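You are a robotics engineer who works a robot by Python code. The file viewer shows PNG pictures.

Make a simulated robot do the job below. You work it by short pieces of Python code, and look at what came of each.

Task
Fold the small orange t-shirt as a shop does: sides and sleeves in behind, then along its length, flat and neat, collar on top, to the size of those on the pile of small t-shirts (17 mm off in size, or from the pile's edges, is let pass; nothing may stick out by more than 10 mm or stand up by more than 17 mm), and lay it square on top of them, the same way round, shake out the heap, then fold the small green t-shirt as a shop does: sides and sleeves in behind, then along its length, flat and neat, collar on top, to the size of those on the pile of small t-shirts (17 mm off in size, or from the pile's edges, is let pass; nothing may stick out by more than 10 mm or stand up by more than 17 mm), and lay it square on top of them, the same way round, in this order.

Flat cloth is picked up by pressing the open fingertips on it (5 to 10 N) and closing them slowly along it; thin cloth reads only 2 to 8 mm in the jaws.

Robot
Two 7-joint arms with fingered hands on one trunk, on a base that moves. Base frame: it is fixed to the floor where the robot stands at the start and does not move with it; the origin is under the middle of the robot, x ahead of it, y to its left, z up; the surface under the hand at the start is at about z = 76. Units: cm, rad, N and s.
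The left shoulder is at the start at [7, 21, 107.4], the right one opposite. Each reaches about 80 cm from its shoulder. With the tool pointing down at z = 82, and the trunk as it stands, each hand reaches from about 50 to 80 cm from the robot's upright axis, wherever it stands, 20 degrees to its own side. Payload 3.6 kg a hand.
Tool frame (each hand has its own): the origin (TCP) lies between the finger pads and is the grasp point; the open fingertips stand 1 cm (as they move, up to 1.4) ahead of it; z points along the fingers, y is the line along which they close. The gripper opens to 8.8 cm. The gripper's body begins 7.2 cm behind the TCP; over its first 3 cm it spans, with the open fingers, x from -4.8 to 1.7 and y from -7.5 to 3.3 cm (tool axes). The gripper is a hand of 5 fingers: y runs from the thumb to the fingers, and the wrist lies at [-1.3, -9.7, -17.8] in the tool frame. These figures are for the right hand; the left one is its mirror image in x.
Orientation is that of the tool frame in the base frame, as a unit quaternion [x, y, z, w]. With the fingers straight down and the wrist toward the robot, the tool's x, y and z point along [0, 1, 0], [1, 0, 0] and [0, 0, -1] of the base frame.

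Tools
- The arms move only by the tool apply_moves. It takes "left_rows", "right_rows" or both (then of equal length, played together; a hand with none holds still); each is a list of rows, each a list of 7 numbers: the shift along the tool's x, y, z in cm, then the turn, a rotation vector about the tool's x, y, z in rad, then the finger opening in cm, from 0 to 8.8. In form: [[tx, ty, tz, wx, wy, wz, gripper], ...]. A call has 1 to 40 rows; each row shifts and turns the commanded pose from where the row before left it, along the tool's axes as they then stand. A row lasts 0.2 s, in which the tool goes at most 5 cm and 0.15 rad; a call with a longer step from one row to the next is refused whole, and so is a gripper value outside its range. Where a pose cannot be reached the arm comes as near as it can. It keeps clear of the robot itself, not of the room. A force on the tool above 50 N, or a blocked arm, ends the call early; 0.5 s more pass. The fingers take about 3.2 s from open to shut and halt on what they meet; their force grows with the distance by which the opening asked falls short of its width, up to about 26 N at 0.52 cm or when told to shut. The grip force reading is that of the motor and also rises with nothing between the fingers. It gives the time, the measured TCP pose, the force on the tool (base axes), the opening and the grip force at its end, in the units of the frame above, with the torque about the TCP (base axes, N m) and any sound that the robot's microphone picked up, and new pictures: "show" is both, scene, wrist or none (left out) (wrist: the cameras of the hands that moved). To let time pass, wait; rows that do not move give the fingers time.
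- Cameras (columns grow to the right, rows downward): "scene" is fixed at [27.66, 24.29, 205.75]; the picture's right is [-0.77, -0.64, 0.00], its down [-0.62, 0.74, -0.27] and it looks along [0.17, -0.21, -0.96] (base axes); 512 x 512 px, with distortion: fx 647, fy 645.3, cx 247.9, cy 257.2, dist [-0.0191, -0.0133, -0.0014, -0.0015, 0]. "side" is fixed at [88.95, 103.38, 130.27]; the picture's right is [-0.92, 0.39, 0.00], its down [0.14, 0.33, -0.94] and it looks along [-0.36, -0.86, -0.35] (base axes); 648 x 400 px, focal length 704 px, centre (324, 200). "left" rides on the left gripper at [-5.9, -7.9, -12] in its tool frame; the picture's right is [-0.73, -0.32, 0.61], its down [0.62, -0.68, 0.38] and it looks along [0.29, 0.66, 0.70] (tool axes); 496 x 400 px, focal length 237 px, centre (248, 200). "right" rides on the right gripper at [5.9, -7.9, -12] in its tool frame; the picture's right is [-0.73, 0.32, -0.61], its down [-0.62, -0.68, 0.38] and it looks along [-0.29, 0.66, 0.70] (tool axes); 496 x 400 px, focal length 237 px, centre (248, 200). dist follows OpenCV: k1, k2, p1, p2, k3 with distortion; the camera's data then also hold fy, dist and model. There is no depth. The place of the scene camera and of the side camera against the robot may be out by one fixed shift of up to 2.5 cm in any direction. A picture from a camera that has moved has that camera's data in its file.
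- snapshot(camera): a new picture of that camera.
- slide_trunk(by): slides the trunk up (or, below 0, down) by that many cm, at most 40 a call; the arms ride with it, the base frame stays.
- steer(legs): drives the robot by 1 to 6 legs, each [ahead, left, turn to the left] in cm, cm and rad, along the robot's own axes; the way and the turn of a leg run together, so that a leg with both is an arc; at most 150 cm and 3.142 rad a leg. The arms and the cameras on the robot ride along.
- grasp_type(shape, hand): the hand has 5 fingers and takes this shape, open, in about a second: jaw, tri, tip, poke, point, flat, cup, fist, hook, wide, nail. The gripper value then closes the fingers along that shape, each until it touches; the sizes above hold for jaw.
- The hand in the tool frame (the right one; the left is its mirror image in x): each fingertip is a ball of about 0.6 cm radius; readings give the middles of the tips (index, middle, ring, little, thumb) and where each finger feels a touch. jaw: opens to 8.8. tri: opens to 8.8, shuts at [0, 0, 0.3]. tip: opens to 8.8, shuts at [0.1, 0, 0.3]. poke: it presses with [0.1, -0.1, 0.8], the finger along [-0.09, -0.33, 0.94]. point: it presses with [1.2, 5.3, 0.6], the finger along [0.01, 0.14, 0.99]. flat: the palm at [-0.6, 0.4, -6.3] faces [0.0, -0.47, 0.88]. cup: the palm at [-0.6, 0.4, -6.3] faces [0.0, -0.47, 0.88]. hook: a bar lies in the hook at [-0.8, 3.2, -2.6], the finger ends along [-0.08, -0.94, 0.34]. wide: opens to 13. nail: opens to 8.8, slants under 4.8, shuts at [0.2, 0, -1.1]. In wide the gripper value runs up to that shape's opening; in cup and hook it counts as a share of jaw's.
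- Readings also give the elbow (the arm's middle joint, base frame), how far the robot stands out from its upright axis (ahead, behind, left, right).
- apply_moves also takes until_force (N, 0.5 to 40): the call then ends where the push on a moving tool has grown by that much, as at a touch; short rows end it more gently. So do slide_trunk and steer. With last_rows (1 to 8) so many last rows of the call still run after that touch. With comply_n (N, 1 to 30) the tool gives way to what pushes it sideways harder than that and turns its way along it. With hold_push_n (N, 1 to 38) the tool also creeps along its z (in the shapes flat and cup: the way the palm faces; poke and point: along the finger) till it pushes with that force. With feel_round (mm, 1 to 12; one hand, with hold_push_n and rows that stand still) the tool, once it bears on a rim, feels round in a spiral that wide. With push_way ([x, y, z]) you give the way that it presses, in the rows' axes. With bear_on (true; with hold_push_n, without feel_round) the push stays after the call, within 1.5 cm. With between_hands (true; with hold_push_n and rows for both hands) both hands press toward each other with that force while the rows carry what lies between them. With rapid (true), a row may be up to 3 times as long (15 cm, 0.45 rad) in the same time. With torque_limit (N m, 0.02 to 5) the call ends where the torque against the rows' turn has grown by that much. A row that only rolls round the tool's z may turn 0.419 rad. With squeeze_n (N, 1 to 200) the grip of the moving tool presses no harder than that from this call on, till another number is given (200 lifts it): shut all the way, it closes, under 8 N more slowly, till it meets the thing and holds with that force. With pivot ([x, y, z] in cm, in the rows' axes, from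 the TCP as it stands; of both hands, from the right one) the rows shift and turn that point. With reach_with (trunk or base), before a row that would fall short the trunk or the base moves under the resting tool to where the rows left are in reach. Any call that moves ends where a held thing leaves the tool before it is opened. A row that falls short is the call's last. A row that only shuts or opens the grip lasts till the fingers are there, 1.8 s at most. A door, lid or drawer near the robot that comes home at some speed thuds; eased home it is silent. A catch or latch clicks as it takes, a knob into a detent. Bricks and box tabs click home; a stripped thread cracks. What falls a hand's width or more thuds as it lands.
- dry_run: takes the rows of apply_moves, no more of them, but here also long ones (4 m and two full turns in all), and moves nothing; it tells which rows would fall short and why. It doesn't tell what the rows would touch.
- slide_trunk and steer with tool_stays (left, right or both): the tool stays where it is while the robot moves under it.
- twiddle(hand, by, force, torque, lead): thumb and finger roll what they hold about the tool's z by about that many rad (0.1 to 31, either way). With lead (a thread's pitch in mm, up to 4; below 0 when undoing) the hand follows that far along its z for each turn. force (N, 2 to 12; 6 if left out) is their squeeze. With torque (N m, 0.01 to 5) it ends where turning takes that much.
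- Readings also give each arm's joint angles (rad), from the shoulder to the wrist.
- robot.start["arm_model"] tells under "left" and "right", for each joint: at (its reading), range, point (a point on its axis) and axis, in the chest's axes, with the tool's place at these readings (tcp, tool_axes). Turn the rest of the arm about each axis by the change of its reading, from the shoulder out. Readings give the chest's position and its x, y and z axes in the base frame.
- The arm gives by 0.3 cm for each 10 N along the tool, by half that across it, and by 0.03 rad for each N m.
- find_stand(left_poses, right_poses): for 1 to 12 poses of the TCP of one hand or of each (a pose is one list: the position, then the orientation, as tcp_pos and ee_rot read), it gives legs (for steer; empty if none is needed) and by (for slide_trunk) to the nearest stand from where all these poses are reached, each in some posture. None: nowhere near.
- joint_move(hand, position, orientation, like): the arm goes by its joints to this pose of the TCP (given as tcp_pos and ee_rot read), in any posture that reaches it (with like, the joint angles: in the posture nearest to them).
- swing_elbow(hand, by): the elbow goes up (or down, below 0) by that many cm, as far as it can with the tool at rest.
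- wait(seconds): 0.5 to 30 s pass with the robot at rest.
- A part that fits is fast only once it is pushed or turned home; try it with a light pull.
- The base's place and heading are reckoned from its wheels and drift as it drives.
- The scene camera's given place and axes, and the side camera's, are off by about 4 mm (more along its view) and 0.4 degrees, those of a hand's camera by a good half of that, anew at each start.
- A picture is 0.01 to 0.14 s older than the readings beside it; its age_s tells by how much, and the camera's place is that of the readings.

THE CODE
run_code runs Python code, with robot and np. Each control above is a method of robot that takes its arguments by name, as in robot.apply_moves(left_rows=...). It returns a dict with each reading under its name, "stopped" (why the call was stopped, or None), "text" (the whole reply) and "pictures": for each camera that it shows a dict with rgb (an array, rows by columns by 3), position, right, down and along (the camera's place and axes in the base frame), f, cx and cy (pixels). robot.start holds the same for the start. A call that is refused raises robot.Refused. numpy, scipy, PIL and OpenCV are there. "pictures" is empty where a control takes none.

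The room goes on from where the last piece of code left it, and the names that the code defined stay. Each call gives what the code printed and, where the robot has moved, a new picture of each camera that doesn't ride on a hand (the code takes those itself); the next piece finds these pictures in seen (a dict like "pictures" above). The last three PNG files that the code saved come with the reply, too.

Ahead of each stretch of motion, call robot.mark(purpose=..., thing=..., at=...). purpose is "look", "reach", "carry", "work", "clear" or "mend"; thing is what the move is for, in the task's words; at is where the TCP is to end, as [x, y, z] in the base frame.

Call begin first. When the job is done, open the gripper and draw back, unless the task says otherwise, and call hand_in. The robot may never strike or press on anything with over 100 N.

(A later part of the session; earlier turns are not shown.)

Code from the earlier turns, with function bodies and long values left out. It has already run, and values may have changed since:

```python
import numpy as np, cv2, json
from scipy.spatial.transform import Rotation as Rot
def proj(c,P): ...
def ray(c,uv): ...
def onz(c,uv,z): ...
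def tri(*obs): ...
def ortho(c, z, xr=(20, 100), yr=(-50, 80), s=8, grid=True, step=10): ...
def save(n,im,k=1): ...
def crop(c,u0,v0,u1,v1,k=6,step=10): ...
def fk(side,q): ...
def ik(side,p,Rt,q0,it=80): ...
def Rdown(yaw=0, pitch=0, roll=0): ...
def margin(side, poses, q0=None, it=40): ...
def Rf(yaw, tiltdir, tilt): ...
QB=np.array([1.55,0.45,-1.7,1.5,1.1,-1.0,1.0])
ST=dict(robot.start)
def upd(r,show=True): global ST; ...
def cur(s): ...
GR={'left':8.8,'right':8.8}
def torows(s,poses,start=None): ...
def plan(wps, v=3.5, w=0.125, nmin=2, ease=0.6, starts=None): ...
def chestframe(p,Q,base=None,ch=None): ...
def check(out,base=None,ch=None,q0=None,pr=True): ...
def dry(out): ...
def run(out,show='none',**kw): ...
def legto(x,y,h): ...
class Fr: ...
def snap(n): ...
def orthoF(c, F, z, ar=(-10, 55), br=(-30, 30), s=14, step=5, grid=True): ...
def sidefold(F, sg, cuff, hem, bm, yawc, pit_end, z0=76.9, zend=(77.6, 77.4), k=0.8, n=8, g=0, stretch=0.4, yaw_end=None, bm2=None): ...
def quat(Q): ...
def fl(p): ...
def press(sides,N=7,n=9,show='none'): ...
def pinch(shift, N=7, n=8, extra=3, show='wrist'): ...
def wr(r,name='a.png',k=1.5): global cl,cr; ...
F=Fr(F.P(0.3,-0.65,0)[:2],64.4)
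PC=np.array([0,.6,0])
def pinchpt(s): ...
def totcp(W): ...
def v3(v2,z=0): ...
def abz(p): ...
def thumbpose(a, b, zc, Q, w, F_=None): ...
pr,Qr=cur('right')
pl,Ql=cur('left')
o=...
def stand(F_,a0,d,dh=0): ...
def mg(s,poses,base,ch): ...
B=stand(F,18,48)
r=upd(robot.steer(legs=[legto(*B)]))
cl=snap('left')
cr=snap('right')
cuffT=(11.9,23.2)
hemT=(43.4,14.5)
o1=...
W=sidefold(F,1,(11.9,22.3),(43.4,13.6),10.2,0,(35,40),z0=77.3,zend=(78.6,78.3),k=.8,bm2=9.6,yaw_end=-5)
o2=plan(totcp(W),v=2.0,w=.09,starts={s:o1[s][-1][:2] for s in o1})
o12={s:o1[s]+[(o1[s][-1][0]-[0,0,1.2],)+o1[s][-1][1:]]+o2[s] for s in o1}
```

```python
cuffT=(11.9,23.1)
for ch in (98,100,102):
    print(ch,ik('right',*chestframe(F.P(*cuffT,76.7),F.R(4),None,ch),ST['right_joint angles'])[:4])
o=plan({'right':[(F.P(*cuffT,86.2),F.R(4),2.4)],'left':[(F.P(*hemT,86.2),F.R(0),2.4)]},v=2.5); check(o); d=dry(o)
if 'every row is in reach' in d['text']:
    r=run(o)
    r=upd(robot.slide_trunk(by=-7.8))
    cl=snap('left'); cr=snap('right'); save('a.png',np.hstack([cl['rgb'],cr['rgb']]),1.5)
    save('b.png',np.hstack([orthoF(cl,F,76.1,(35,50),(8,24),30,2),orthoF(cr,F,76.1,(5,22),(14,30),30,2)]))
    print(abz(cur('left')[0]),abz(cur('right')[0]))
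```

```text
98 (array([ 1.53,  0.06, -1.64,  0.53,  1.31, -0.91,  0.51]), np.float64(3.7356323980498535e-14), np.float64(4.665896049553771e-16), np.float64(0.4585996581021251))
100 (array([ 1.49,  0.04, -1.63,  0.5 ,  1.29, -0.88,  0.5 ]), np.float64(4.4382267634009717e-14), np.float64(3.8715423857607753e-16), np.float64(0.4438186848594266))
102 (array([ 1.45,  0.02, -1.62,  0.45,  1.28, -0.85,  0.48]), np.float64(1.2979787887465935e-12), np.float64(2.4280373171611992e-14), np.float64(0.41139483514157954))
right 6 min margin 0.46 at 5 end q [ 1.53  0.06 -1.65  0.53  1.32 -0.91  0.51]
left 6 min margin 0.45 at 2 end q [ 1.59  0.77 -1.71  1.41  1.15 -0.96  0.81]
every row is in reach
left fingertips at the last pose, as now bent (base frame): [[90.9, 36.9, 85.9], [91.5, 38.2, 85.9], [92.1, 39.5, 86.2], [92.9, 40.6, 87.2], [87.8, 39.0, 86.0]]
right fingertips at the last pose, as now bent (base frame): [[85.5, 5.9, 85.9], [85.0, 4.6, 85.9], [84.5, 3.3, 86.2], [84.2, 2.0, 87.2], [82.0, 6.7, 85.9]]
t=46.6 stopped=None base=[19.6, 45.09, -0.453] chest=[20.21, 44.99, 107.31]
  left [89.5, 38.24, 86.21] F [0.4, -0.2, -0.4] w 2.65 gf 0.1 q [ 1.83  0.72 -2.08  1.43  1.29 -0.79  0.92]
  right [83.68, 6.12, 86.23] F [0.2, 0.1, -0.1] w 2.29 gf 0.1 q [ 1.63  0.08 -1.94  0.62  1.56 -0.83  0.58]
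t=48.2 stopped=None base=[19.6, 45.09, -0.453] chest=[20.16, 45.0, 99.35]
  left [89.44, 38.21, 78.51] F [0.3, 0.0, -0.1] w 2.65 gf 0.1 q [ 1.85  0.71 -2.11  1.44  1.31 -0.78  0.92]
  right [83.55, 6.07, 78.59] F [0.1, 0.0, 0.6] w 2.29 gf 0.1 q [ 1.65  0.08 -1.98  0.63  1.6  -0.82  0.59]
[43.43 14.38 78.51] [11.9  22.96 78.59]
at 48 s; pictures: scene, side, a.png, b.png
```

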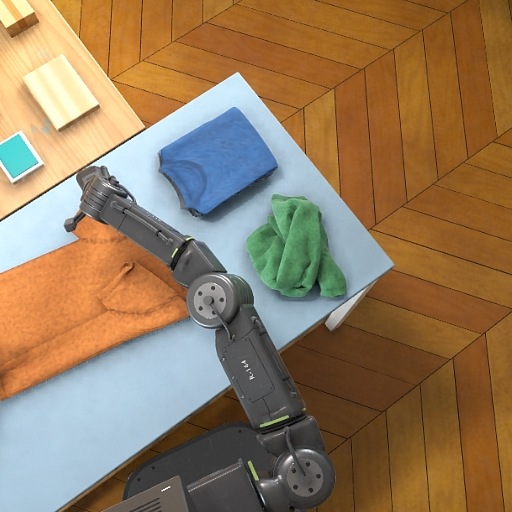

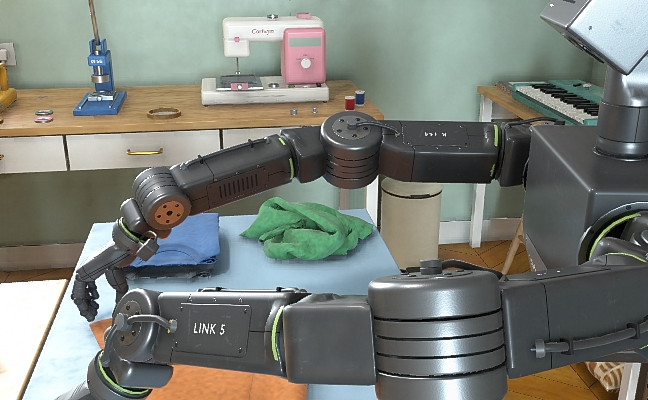

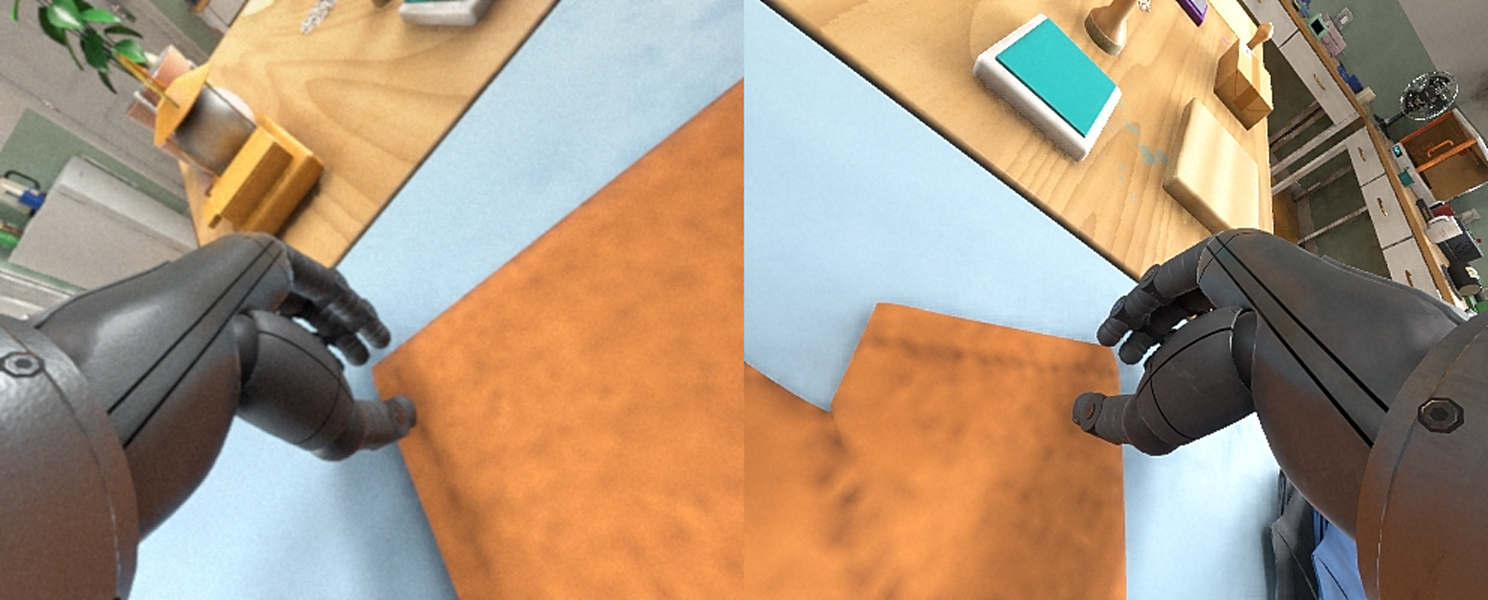

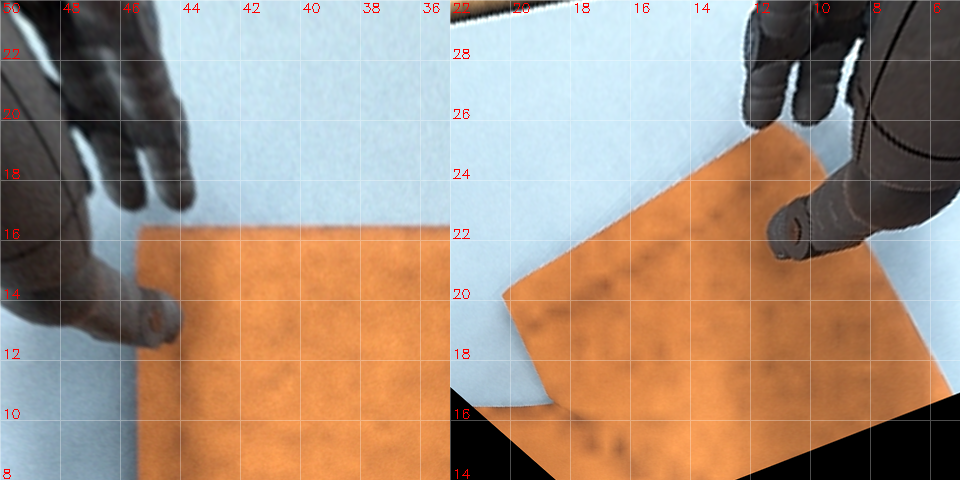

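```python
def farfold(c_,h_,pit,ye,bm=10.2,bm2=9.6):
    W=sidefold(F,1,c_,h_,bm,4,pit,z0=77.3,zend=(78.6,78.3),k=.8,bm2=bm2,yaw_end=ye)
    W['left']=[(p+np.array([0,0,.6*np.sin(np.pi*(i+1)/8)]),Q,g) for i,(p,Q,g) in enumerate(W['left'])]
    return plan(totcp(W),v=2.0,w=.09)
for pit,ye in (((35,40),-5),((35,40),15),((25,40),0),((25,40),15),((30,40),25),((18,40),10)):
    o=farfold((11.9,22.2),(43.4,13.6),pit,ye); print(pit,ye); check(o); print(robot.dry_run(**{s+'_rows':torows(s,o[s]) for s in o})['text'].split('\n')[0][:200])
```

```text
(35, 40) -5
right 22 min margin -4.49 at 21 end q [ 2.16 -0.01 -2.55  2.3   0.45 -1.39  2.84]
left 22 min margin 0.37 at 19 end q [ 1.03  1.16 -1.45  2.14 -0.24 -0.98  1.66]
right hand would fall short: row 21, 22 (row 21: joint 3, 6 at its end (1 is at the shoulder); short by 1.4 cm and 0.035 rad; another posture of the arm reaches the last pose; with reach_with the robo
(35, 40) 15
right 22 min margin -0.52 at 20 end q [ 1.29  0.77 -1.74  2.33 -0.09 -1.39  1.48]
left 22 min margin 0.37 at 19 end q [ 1.03  1.16 -1.45  2.14 -0.24 -0.98  1.66]
every row is in reach
(25, 40) 0
right 22 min margin 0.03 at 21 end q [ 2.02  0.36 -2.38  2.29  0.42 -1.38  2.32]
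left 22 min margin 0.37 at 19 end q [ 1.03  1.16 -1.45  2.14 -0.24 -0.98  1.66]
every row is in reach
(25, 40) 15
right 22 min margin 0.12 at 21 end q [ 1.75  0.67 -2.1   2.31  0.25 -1.29  1.76]
left 22 min margin 0.37 at 19 end q [ 1.03  1.16 -1.45  2.14 -0.24 -0.98  1.66]
every row is in reach
(30, 40) 25
right 22 min margin 0.18 at 20 end q [ 1.5   0.8  -1.88  2.33  0.1  -1.21  1.43]
left 22 min margin 0.37 at 19 end q [ 1.03  1.16 -1.45  2.14 -0.24 -0.98  1.66]
every row is in reach
(18, 40) 10
right 22 min margin 0.16 at 21 end q [ 1.84  0.62 -2.13  2.28  0.46 -1.25  1.83]
left 22 min margin 0.37 at 19 end q [ 1.03  1.16 -1.45  2.14 -0.24 -0.98  1.66]
every row is in reach
at 48 s; pictures: scene, side
```

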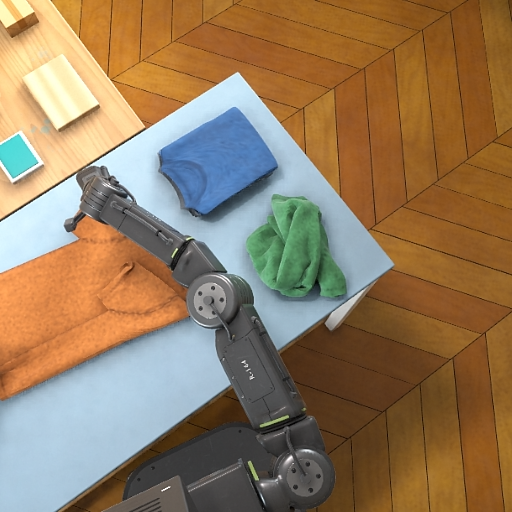

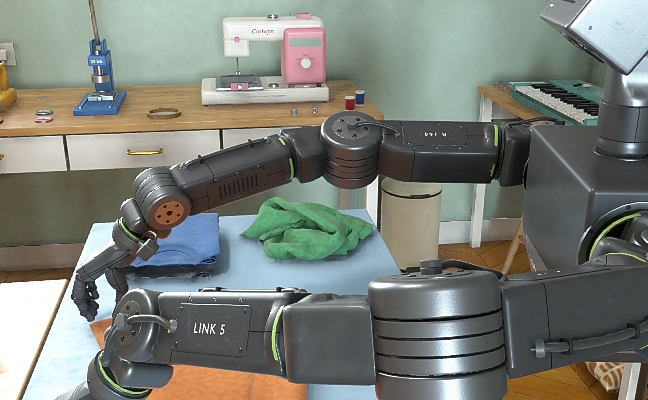

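```python
def pinch2(tot,N=7,n=7,extra=2,show='wrist'):
    # tot: {side: shift along tool y while the fingers shut}; the arm leads the fingers by a row
    rows={}
    for s,k in tot.items():
        w=GR[s]; g=[w]+[w*(1-(i+1)/n) for i in range(n)]+[0]*extra; d=[k/n]*n+[0]*(1+extra)
        rows[s+'_rows']=[[0,float(a),0,0,0,0,float(b)] for a,b in zip(d,g)]; GR[s]=0
    return upd(robot.apply_moves(**rows,hold_push_n=N,show=show))
r=press(['left','right'],7,9)
if min(ST['left_force'][2],ST['right_force'][2])>4:
    r=pinch2({'left':-1.5,'right':-1.4}); wr(r); print(ST['left_fingertips'],ST['right_fingertips'])
    save('b.png',orthoF(snap('scene'),F,76.0)); print(abz(pinchpt('right')),abz(pinchpt('left')))
```

```text
t=50.7 stopped=None base=[19.61, 45.09, -0.451] chest=[20.02, 45.07, 99.36]
  left [89.48, 38.22, 76.97] F [1.0, 0.0, 7.2] w 1.66 gf 1.2 q [ 1.81  0.7  -2.11  1.42  1.27 -0.76  0.94]
  right [83.58, 6.08, 77.13] F [0.9, 1.4, 7.1] w 2.47 gf 0.0 q [ 1.61  0.07 -1.98  0.6   1.59 -0.8   0.58]
t=53.4 stopped=None base=[19.6, 45.09, -0.453] chest=[19.95, 45.06, 99.36]
  left [88.06, 38.72, 77.03] F [-1.1, -1.8, 7.9] w 0.29 gf 25.4 q [ 1.83  0.74 -2.12  1.5   1.22 -0.77  1.  ]
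  right [82.21, 6.66, 77.01] F [0.9, 1.8, 7.4] w 0.26 gf 26.1 q [ 1.66  0.15 -2.02  0.79  1.52 -0.79  0.72]
[[-0.46, 0.91, 0.34], [1.01, 0.39, 0.13], [2.29, 0.33, 0.02], [3.57, 0.48, -1.01], [-0.04, 0.05, -0.02]] [[0.61, 0.3, 0.19], [-1.06, 0.89, 0.36], [-2.27, 0.17, 0.1], [-3.63, 0.46, -1.07], [-0.07, 0.71, -0.4]]
[11.9  22.09 77.01] [43.3  13.52 77.03]
at 54 s; pictures: scene, side, a.png, b.png
```

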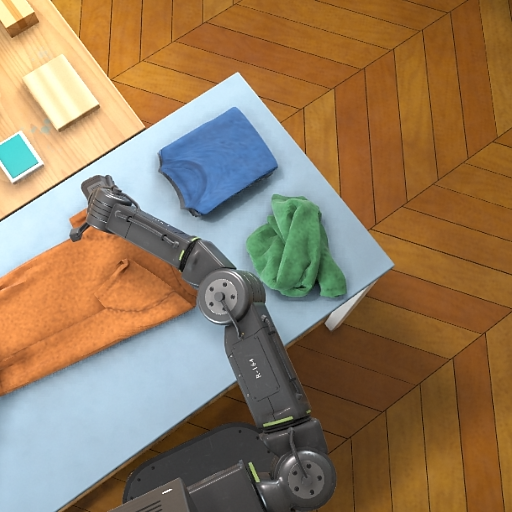

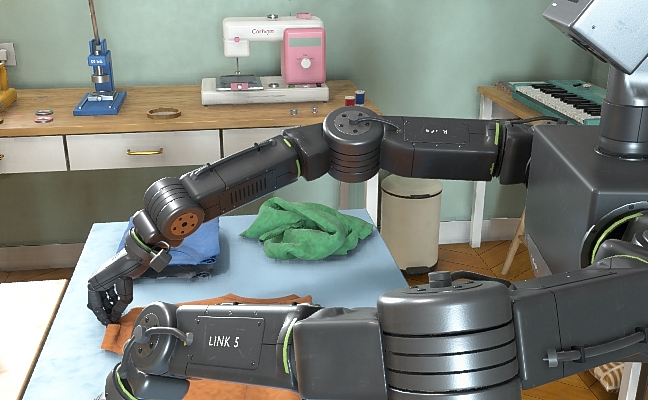

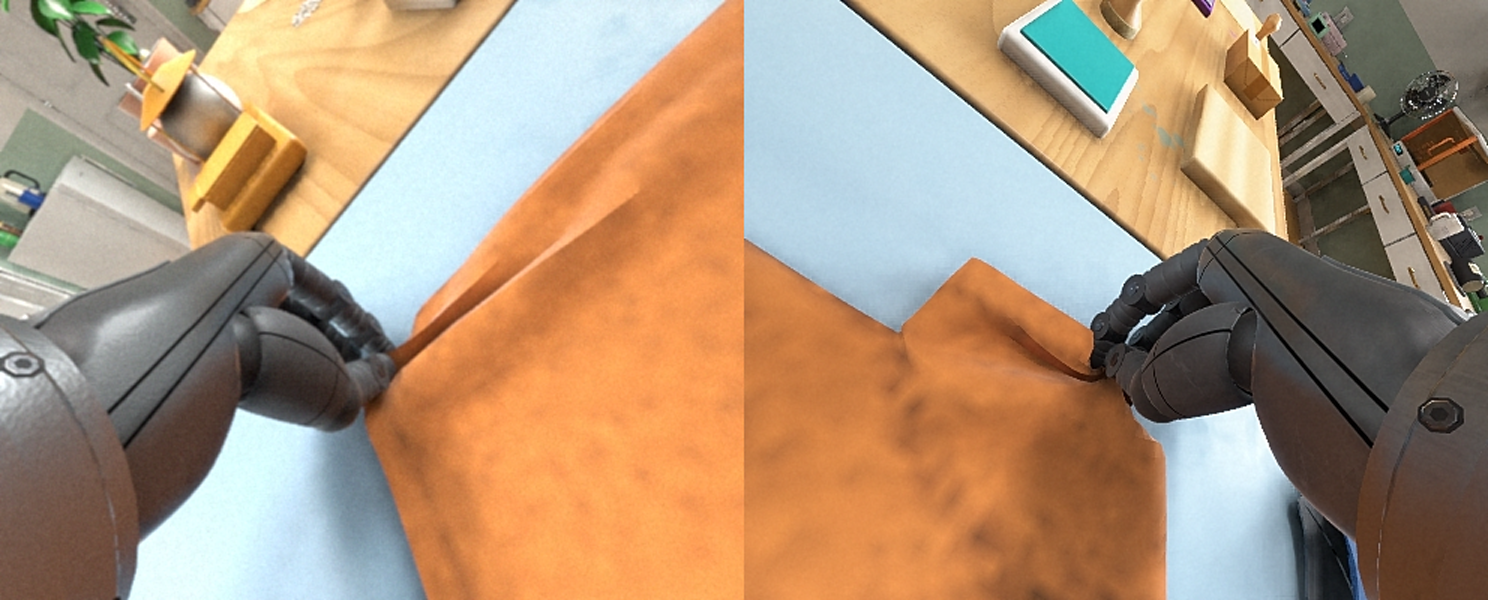

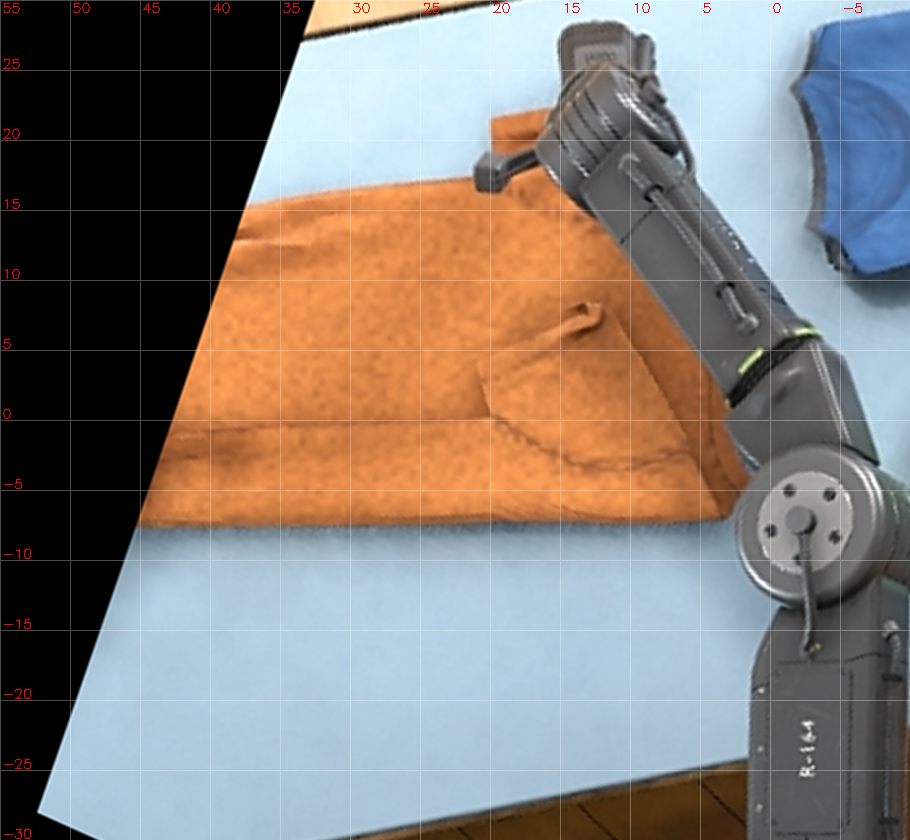

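```python
c_,h_=F.ab(pinchpt('right')),F.ab(pinchpt('left'))
o=farfold(c_,h_,(28,35),10,bm=11.0,bm2=10.3); check(o); d=dry(o)
if 'every row is in reach' in d['text']:
    robot.mark(purpose='work',thing='small orange t-shirt, fold the far side in',at=fl(o['right'][-1][0]))
    r=run(o,show='wrist'); wr(r); save('b.png',orthoF(snap('scene'),F,76.0))
```

```text
right 18 min margin 0.07 at 17 end q [ 1.78  0.6  -2.17  2.26  0.21 -1.34  1.9 ]
left 18 min margin 0.43 at 16 end q [ 1.13  1.13 -1.49  2.08 -0.06 -0.95  1.57]
every row is in reach
left fingertips at the last pose, as now bent (base frame): [[83.2, 41.0, 77.8], [83.5, 42.6, 77.6], [83.8, 43.9, 77.7], [83.9, 45.3, 78.5], [82.6, 41.7, 77.7]]
right fingertips at the last pose, as now bent (base frame): [[62.9, 16.6, 78.0], [63.0, 14.8, 78.3], [62.0, 13.9, 78.2], [61.2, 12.9, 79.4], [62.9, 16.0, 78.6]]
t=58.3 stopped=None base=[19.6, 45.09, -0.453] chest=[20.04, 45.03, 99.43]
  left [82.53, 41.95, 77.64] F [0.2, -0.1, 2.2] w 0.0 gf 26.1 q [ 1.59  1.09 -2.03  2.09 -0.09 -0.97  1.84]
  right [62.22, 16.16, 78.15] F [0.5, 0.2, 0.8] w 0.1 gf 25.5 q [ 1.85  0.56 -2.24  2.27  0.23 -1.33  1.98]
at 58 s; pictures: scene, side, a.png, b.png
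```

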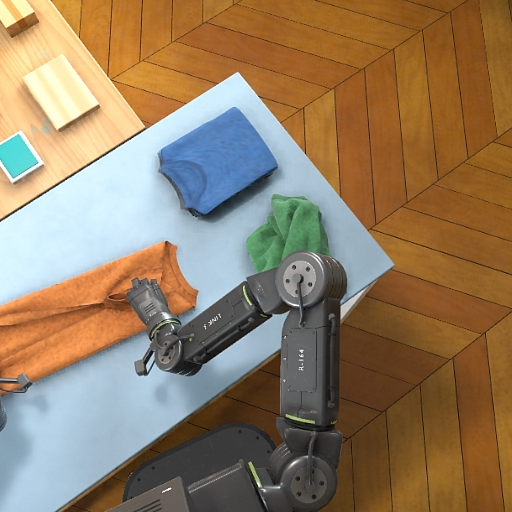

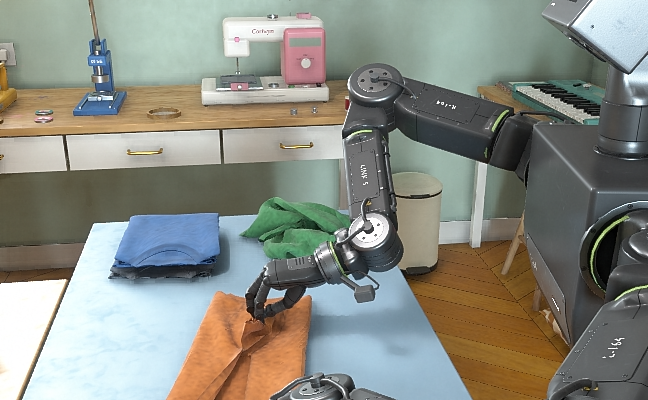

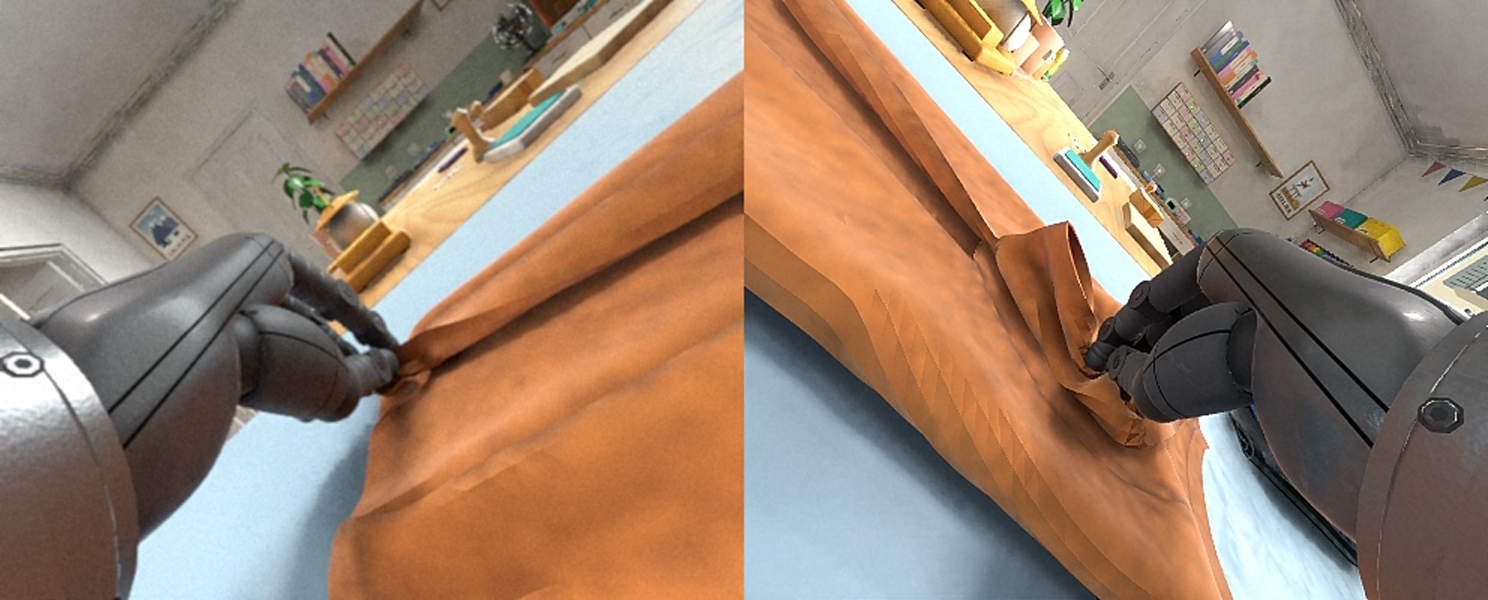

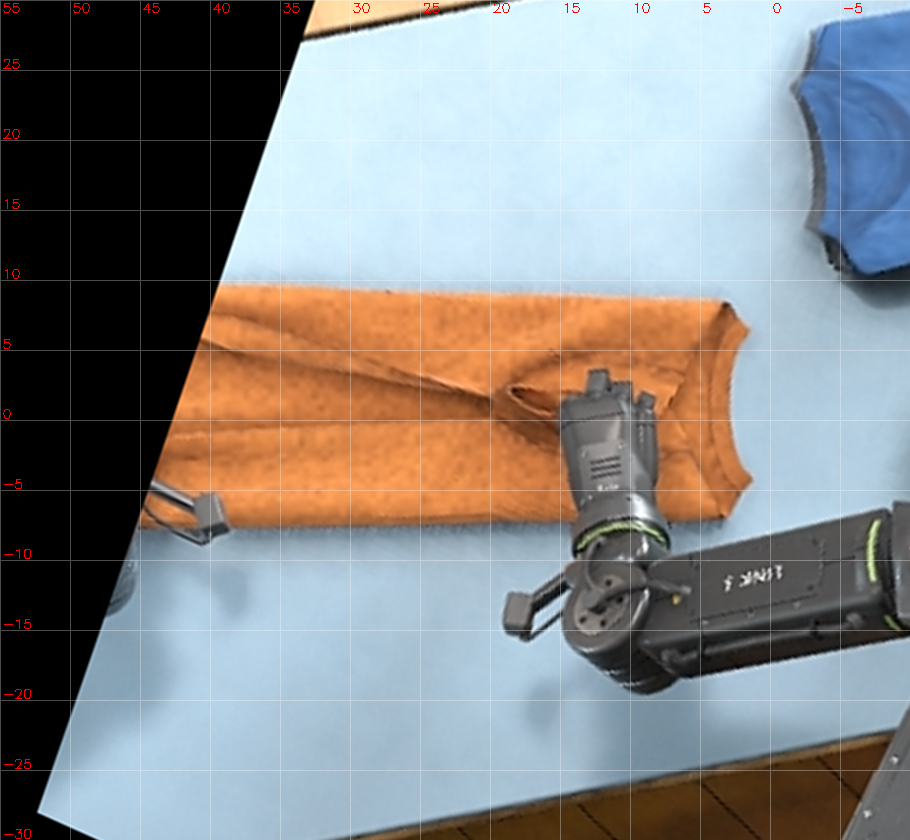

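```python
save('a.png',crop(cr,140,120,330,320,5)); save('b.png',crop(seen['side'],170,270,330,400,6)); save('c.png',crop(cl,210,170,400,320,5))
```

```text
at 58 s; pictures: a.png, b.png, c.png
```

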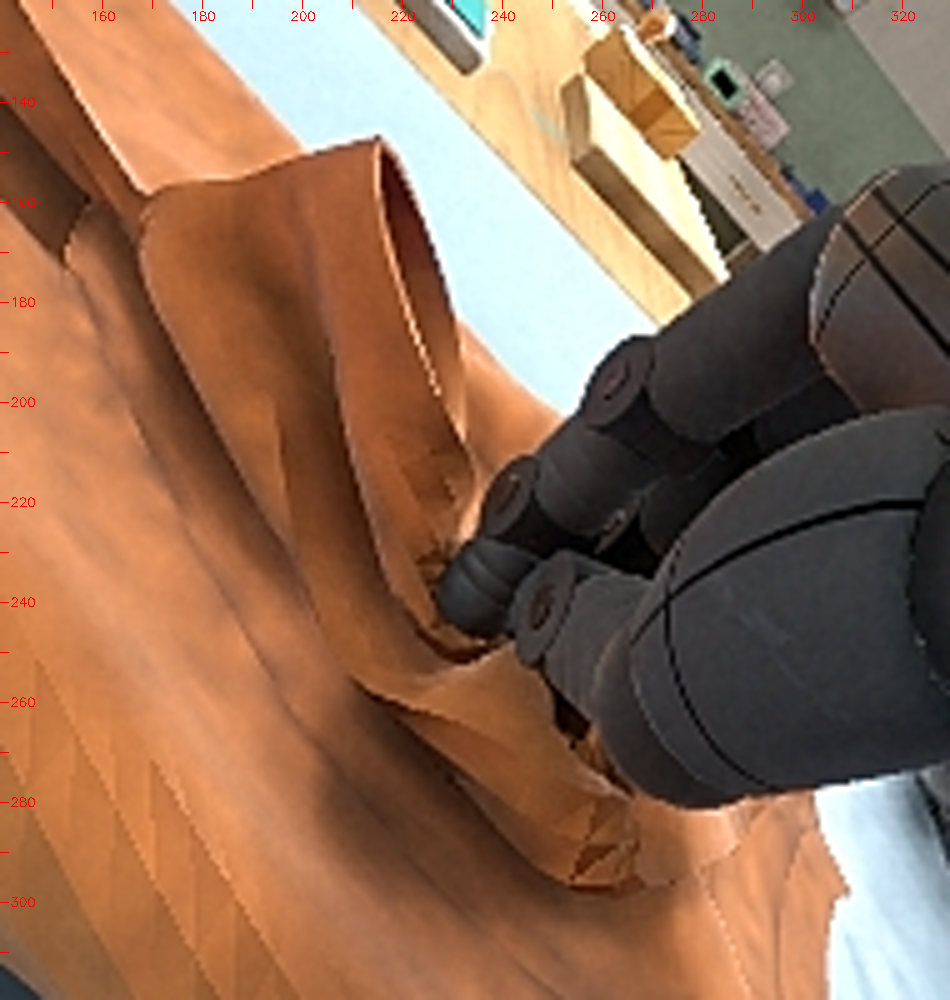

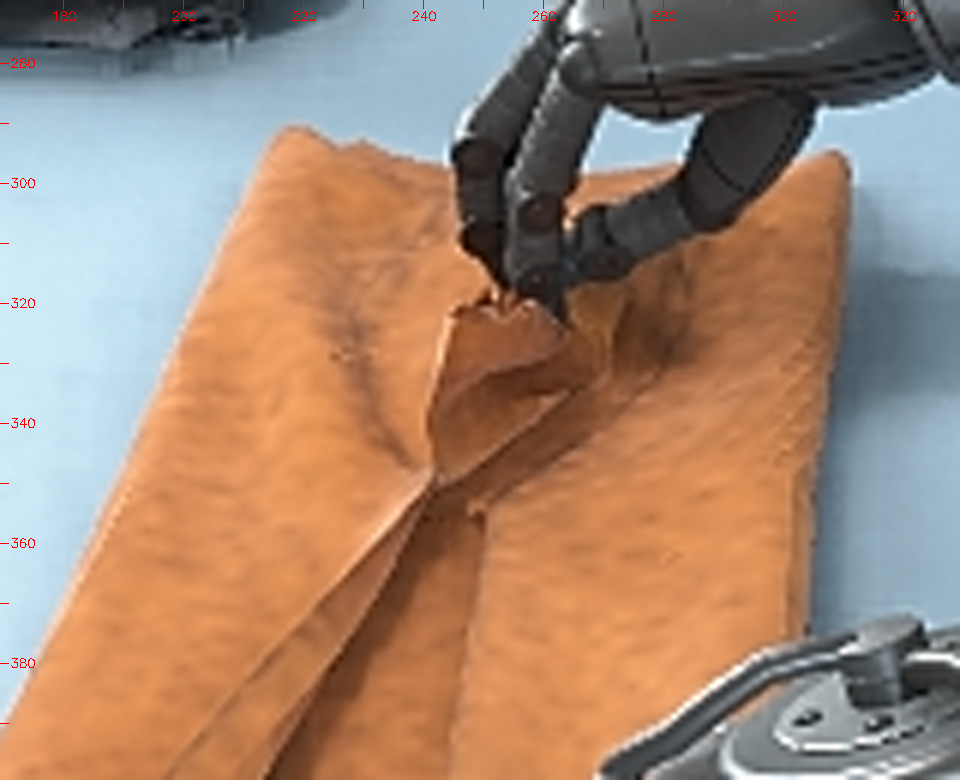

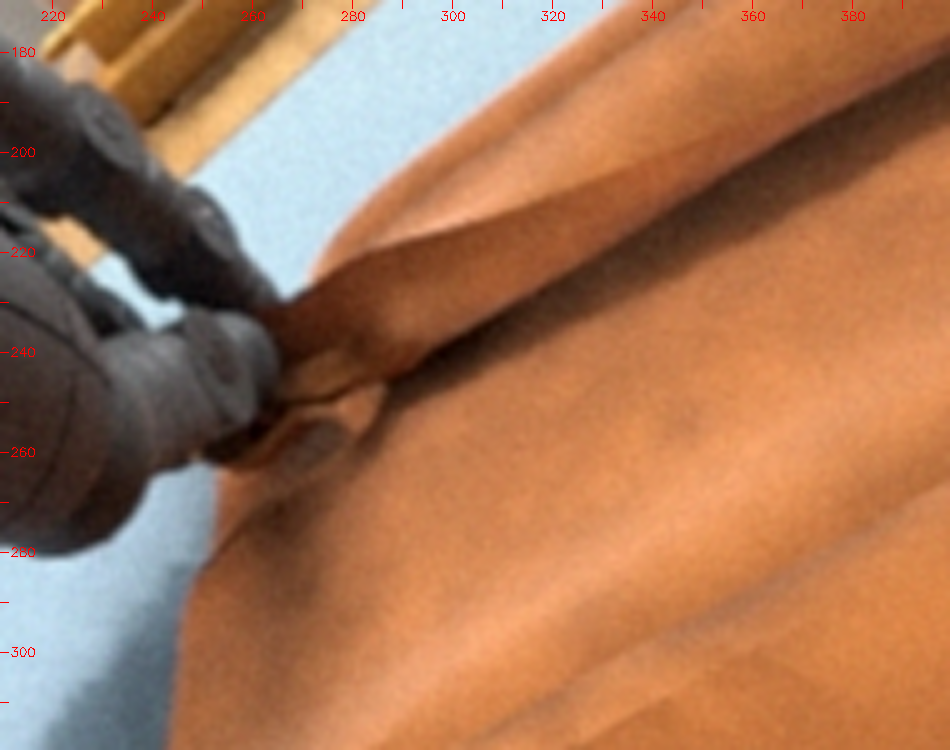

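```python
def relay(pr_,ye):
    W={'right':[(F.P(11.9,4.0,83.5),Rf(F.h+18,F.h,36),0),(F.P(11.9,6.0,85.3),Rf(F.h+ye,F.h,pr_-10),0),(F.P(11.9,1.2,82.3),Rf(F.h+ye,F.h,pr_),0)],
       'left':[(F.P(43.7,7.6,79.0),Rf(F.h,F.h,40),0),(F.P(43.7,8.0,79.8),Rf(F.h,F.h,46),0),(F.P(43.7,7.0,79.8),Rf(F.h,F.h,50),0)]}
    return plan(totcp(W),v=2.0,w=.1)
for pr_,ye in ((60,20),(60,30),(50,25),(70,30)):
    o=relay(pr_,ye); print(pr_,ye); check(o); print(robot.dry_run(**{s+'_rows':torows(s,o[s]) for s in o})['text'].split('\n')[0][:200])
```

```text
60 20
right 11 min margin 0.09 at 0 end q [ 0.59  0.72 -1.12  2.23 -0.71 -1.05  1.1 ]
left 11 min margin 0.42 at 10 end q [ 0.95  1.13 -1.41  2.08 -0.51 -0.99  1.8 ]
every row is in reach
60 30
right 12 min margin 0.09 at 0 end q [ 0.9   0.83 -1.42  2.25 -0.63 -1.07  1.15]
left 12 min margin 0.43 at 11 end q [ 0.93  1.13 -1.39  2.08 -0.51 -0.98  1.79]
every row is in reach
50 25
right 10 min margin 0.09 at 0 end q [ 0.98  0.82 -1.41  2.28 -0.36 -1.16  1.15]
left 10 min margin 0.42 at 9 end q [ 0.97  1.13 -1.43  2.08 -0.51 -0.99  1.81]
every row is in reach
70 30
right 13 min margin 0.10 at 0 end q [ 0.75  0.81 -1.35  2.17 -0.94 -1.01  1.23]
left 13 min margin 0.43 at 12 end q [ 0.92  1.13 -1.37  2.08 -0.51 -0.98  1.78]
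every row is in reach
at 58 s; pictures: scene, side
```

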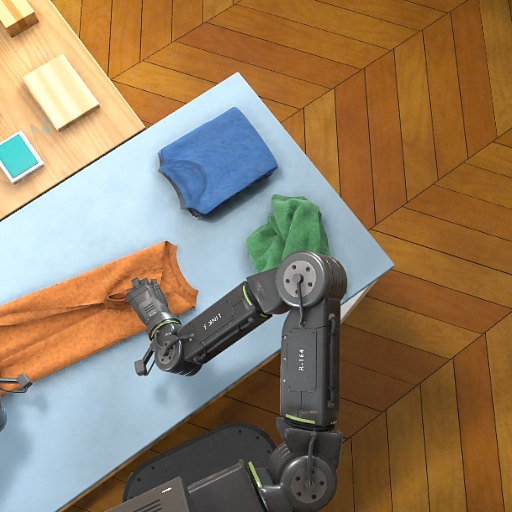

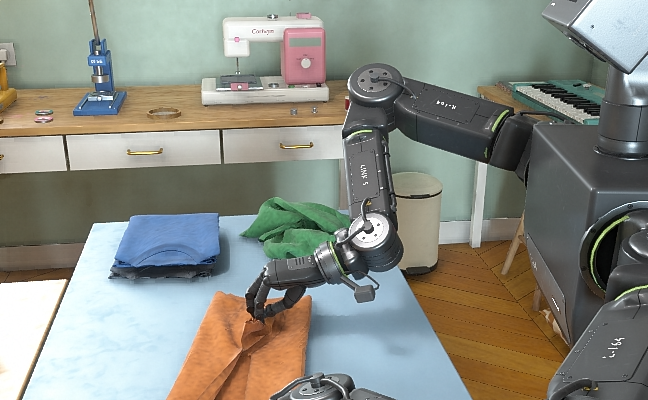

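```python
def world(pts,base=None,ch=None):
    x,y,h=ST['robot x, y, heading'] if base is None else base
    Rz=Rot.from_euler('z',h).as_matrix(); c=np.array([x,y,ST['chest position'][2] if ch is None else ch])+Rz@np.array([.48,.18,0])
    return pts@Rz.T+c
o=relay(55,22); res=check(o)
for s in o:
    pts=world(fk(s,res[s][1])[2]); print(s,'elbow',pts[3],'wrist',pts[5],'cam',o[s][-1][0]+o[s][-1][1]@np.array([5.9 if s=='right' else -5.9,-7.9,-12]))
r=run(o,show='wrist'); wr(r); save('b.png',orthoF(snap('scene'),F,76.0)); print(ST['left_elbow'],ST['right_elbow'])
```

```text
right 10 min margin 0.09 at 0 end q [ 0.73  0.76 -1.21  2.26 -0.54 -1.11  1.08]
left 10 min margin 0.42 at 9 end q [ 0.97  1.13 -1.43  2.08 -0.51 -0.99  1.81]
right elbow [23.72 -1.5  82.21] wrist [43.92 19.48 85.06] cam [50.83 24.28 80.92]
left elbow [58.81 79.04 91.01] wrist [65.19 51.53 83.34] cam [67.13 42.65 81.  ]
t=60.5 stopped=stopped in row 9 (right hand): the held thing left the tool; the commanded pose is now the measured one base=[19.6, 45.09, -0.453] chest=[20.06, 45.02, 99.5]
  left [83.16, 41.49, 79.31] F [1.3, 1.1, 0.4] w 0.0 gf 26.3 q [ 1.48  1.09 -2.01  2.07 -0.45 -1.07  2.  ]
  right [66.25, 14.11, 83.86] F [-0.1, 0.4, -1.3] w 0.05 gf 14.5 q [ 1.7   0.69 -2.12  2.21 -0.26 -1.3   1.71]
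clock: 60.5
left_tcp_pos: [83.16, 41.49, 79.31]
left_ee_rot: [0.774, 0.484, 0.22, 0.345]
left_force: [1.3, 1.1, 0.4]
left_moment: [-0.01, 0.06, -0.24]
left_width: 0.0
left_finger_force: 26.3
left_shape: jaw
left_fingertips: [[-0.59, 1.08, 0.59], [1.03, 0.1, 0.06], [2.38, -0.08, 0.04], [3.6, 0.02, -1.0], [-0.33, 0.19, 0.0]]
left_joint angles: [1.484, 1.087, -2.009, 2.07, -0.449, -1.072, 2.005]
left_elbow: [61.3, 77.2, 96.8]
right_tcp_pos: [66.25, 14.11, 83.86]
right_ee_rot: [0.659, 0.617, 0.157, 0.4]
right_force: [-0.1, 0.4, -1.3]
right_moment: [0.01, -0.16, -0.04]
right_width: 0.05
right_finge
[61.3, 77.2, 96.8] [32.0, -3.8, 101.3]
at 61 s; pictures: scene, side, a.png, b.png
```

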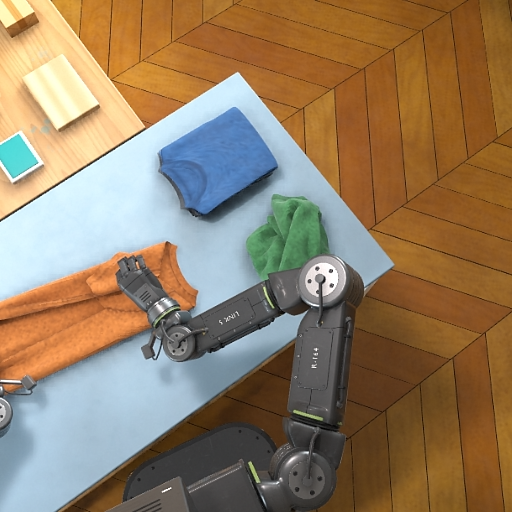

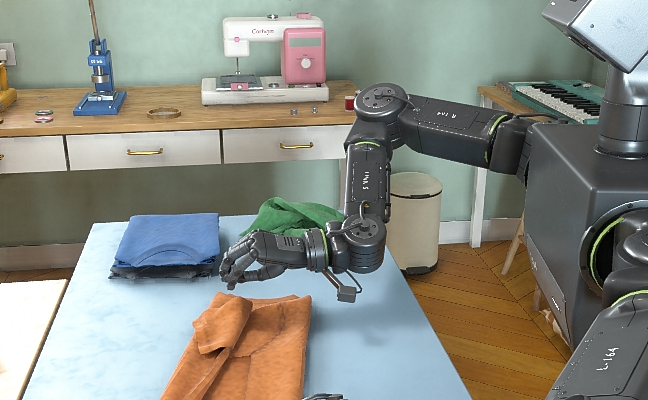

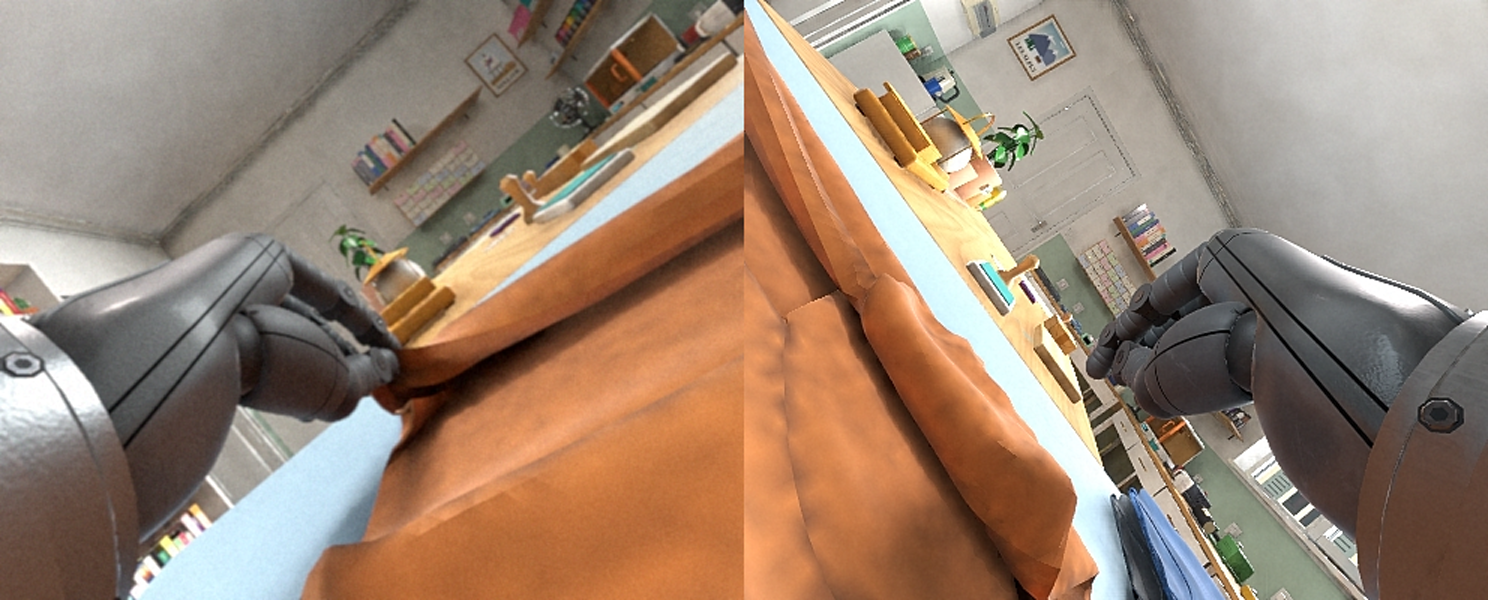

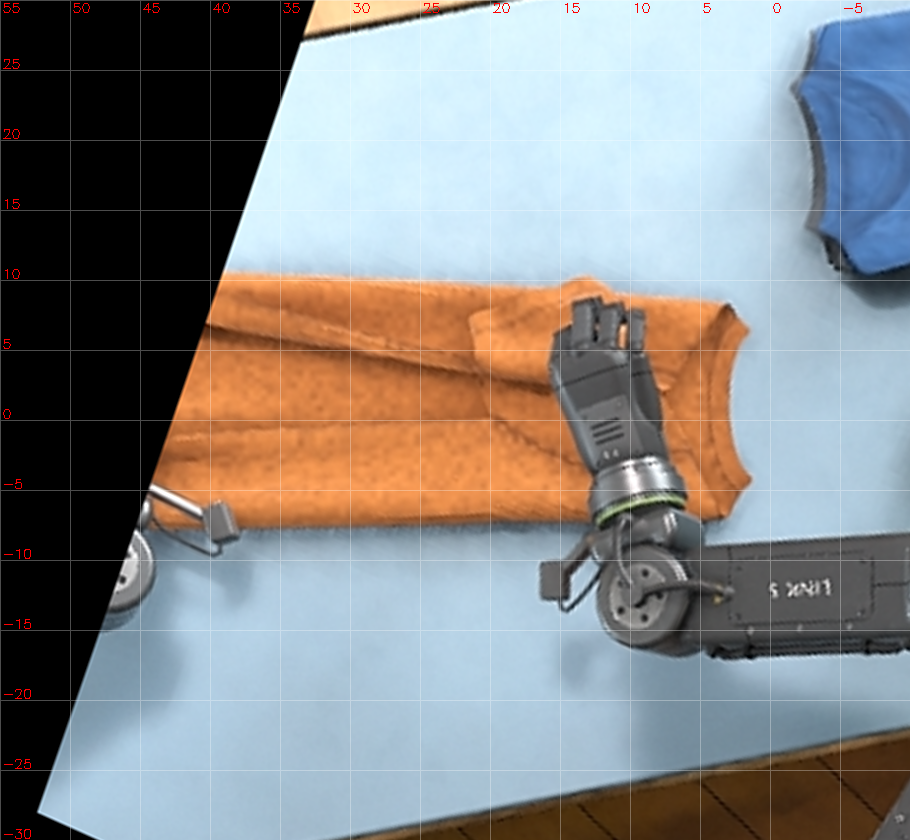

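```python
Ql=Rf(F.h,F.h,50)
W={'left':[(F.P(43.7,6.9,79.3)-Ql@PC,Ql,0),(F.P(43.7,6.3,79.5)-Ql@PC,Ql,1.2),(F.P(43.7,2.5,80.0)-Ql@PC,Ql,1.6),(F.P(43.7,3,85),F.R(-20,25),2.4)],
   'right':[(F.P(12.5,6,84.2),F.R(15,35),.6),(F.P(12.5,7,84),F.R(10,20),1.8),(F.P(12.5,8,83.5),F.R(5,5),2.4),(F.P(12.5,9,83),F.R(0,-15),3.0)]}
o=plan(W,v=2.0,w=.12); check(o); d=dry(o)
robot.mark(purpose='mend',thing='small orange t-shirt, slipped far cuff',at=fl(F.P(12.5,9,78.5)))
if 'every row is in reach' in d['text']:
    r=run(o,show='wrist'); wr(r); save('b.png',orthoF(snap('scene'),F,76.0)); save('c.png',crop(snap('side'),160,270,330,400,6))
```

```text
left 15 min margin 0.25 at 10 end q [ 1.34  1.33 -1.4   2.14  0.78 -0.65  0.83]
right 15 min margin 0.19 at 0 end q [ 1.89  0.34 -1.98  1.34  1.61 -1.14  1.  ]
every row is in reach
left fingertips at the last pose, as now bent (base frame): [[79.8, 42.1, 85.0], [80.2, 43.9, 84.9], [80.9, 45.0, 84.9], [81.7, 46.1, 85.9], [79.3, 43.0, 85.1]]
right fingertips at the last pose, as now bent (base frame): [[71.5, 13.3, 83.0], [71.3, 11.6, 82.7], [70.5, 10.5, 82.8], [70.4, 9.1, 83.9], [72.5, 12.1, 83.2]]
t=65.0 stopped=None base=[19.6, 45.09, -0.453] chest=[20.11, 45.05, 99.82]
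  left [79.28, 43.37, 85.01] F [0.2, -0.3, 0.5] w 2.34 gf 0.1 q [ 1.99  1.29 -2.14  2.14  0.66 -0.53  1.09]
  right [71.4, 12.58, 82.97] F [-0.1, 0.0, 0.4] w 2.96 gf 0.0 q [ 1.86  0.36 -1.93  1.36  1.56 -1.16  1.  ]
at 65 s; pictures: scene, side, a.png, b.png, c.png
```

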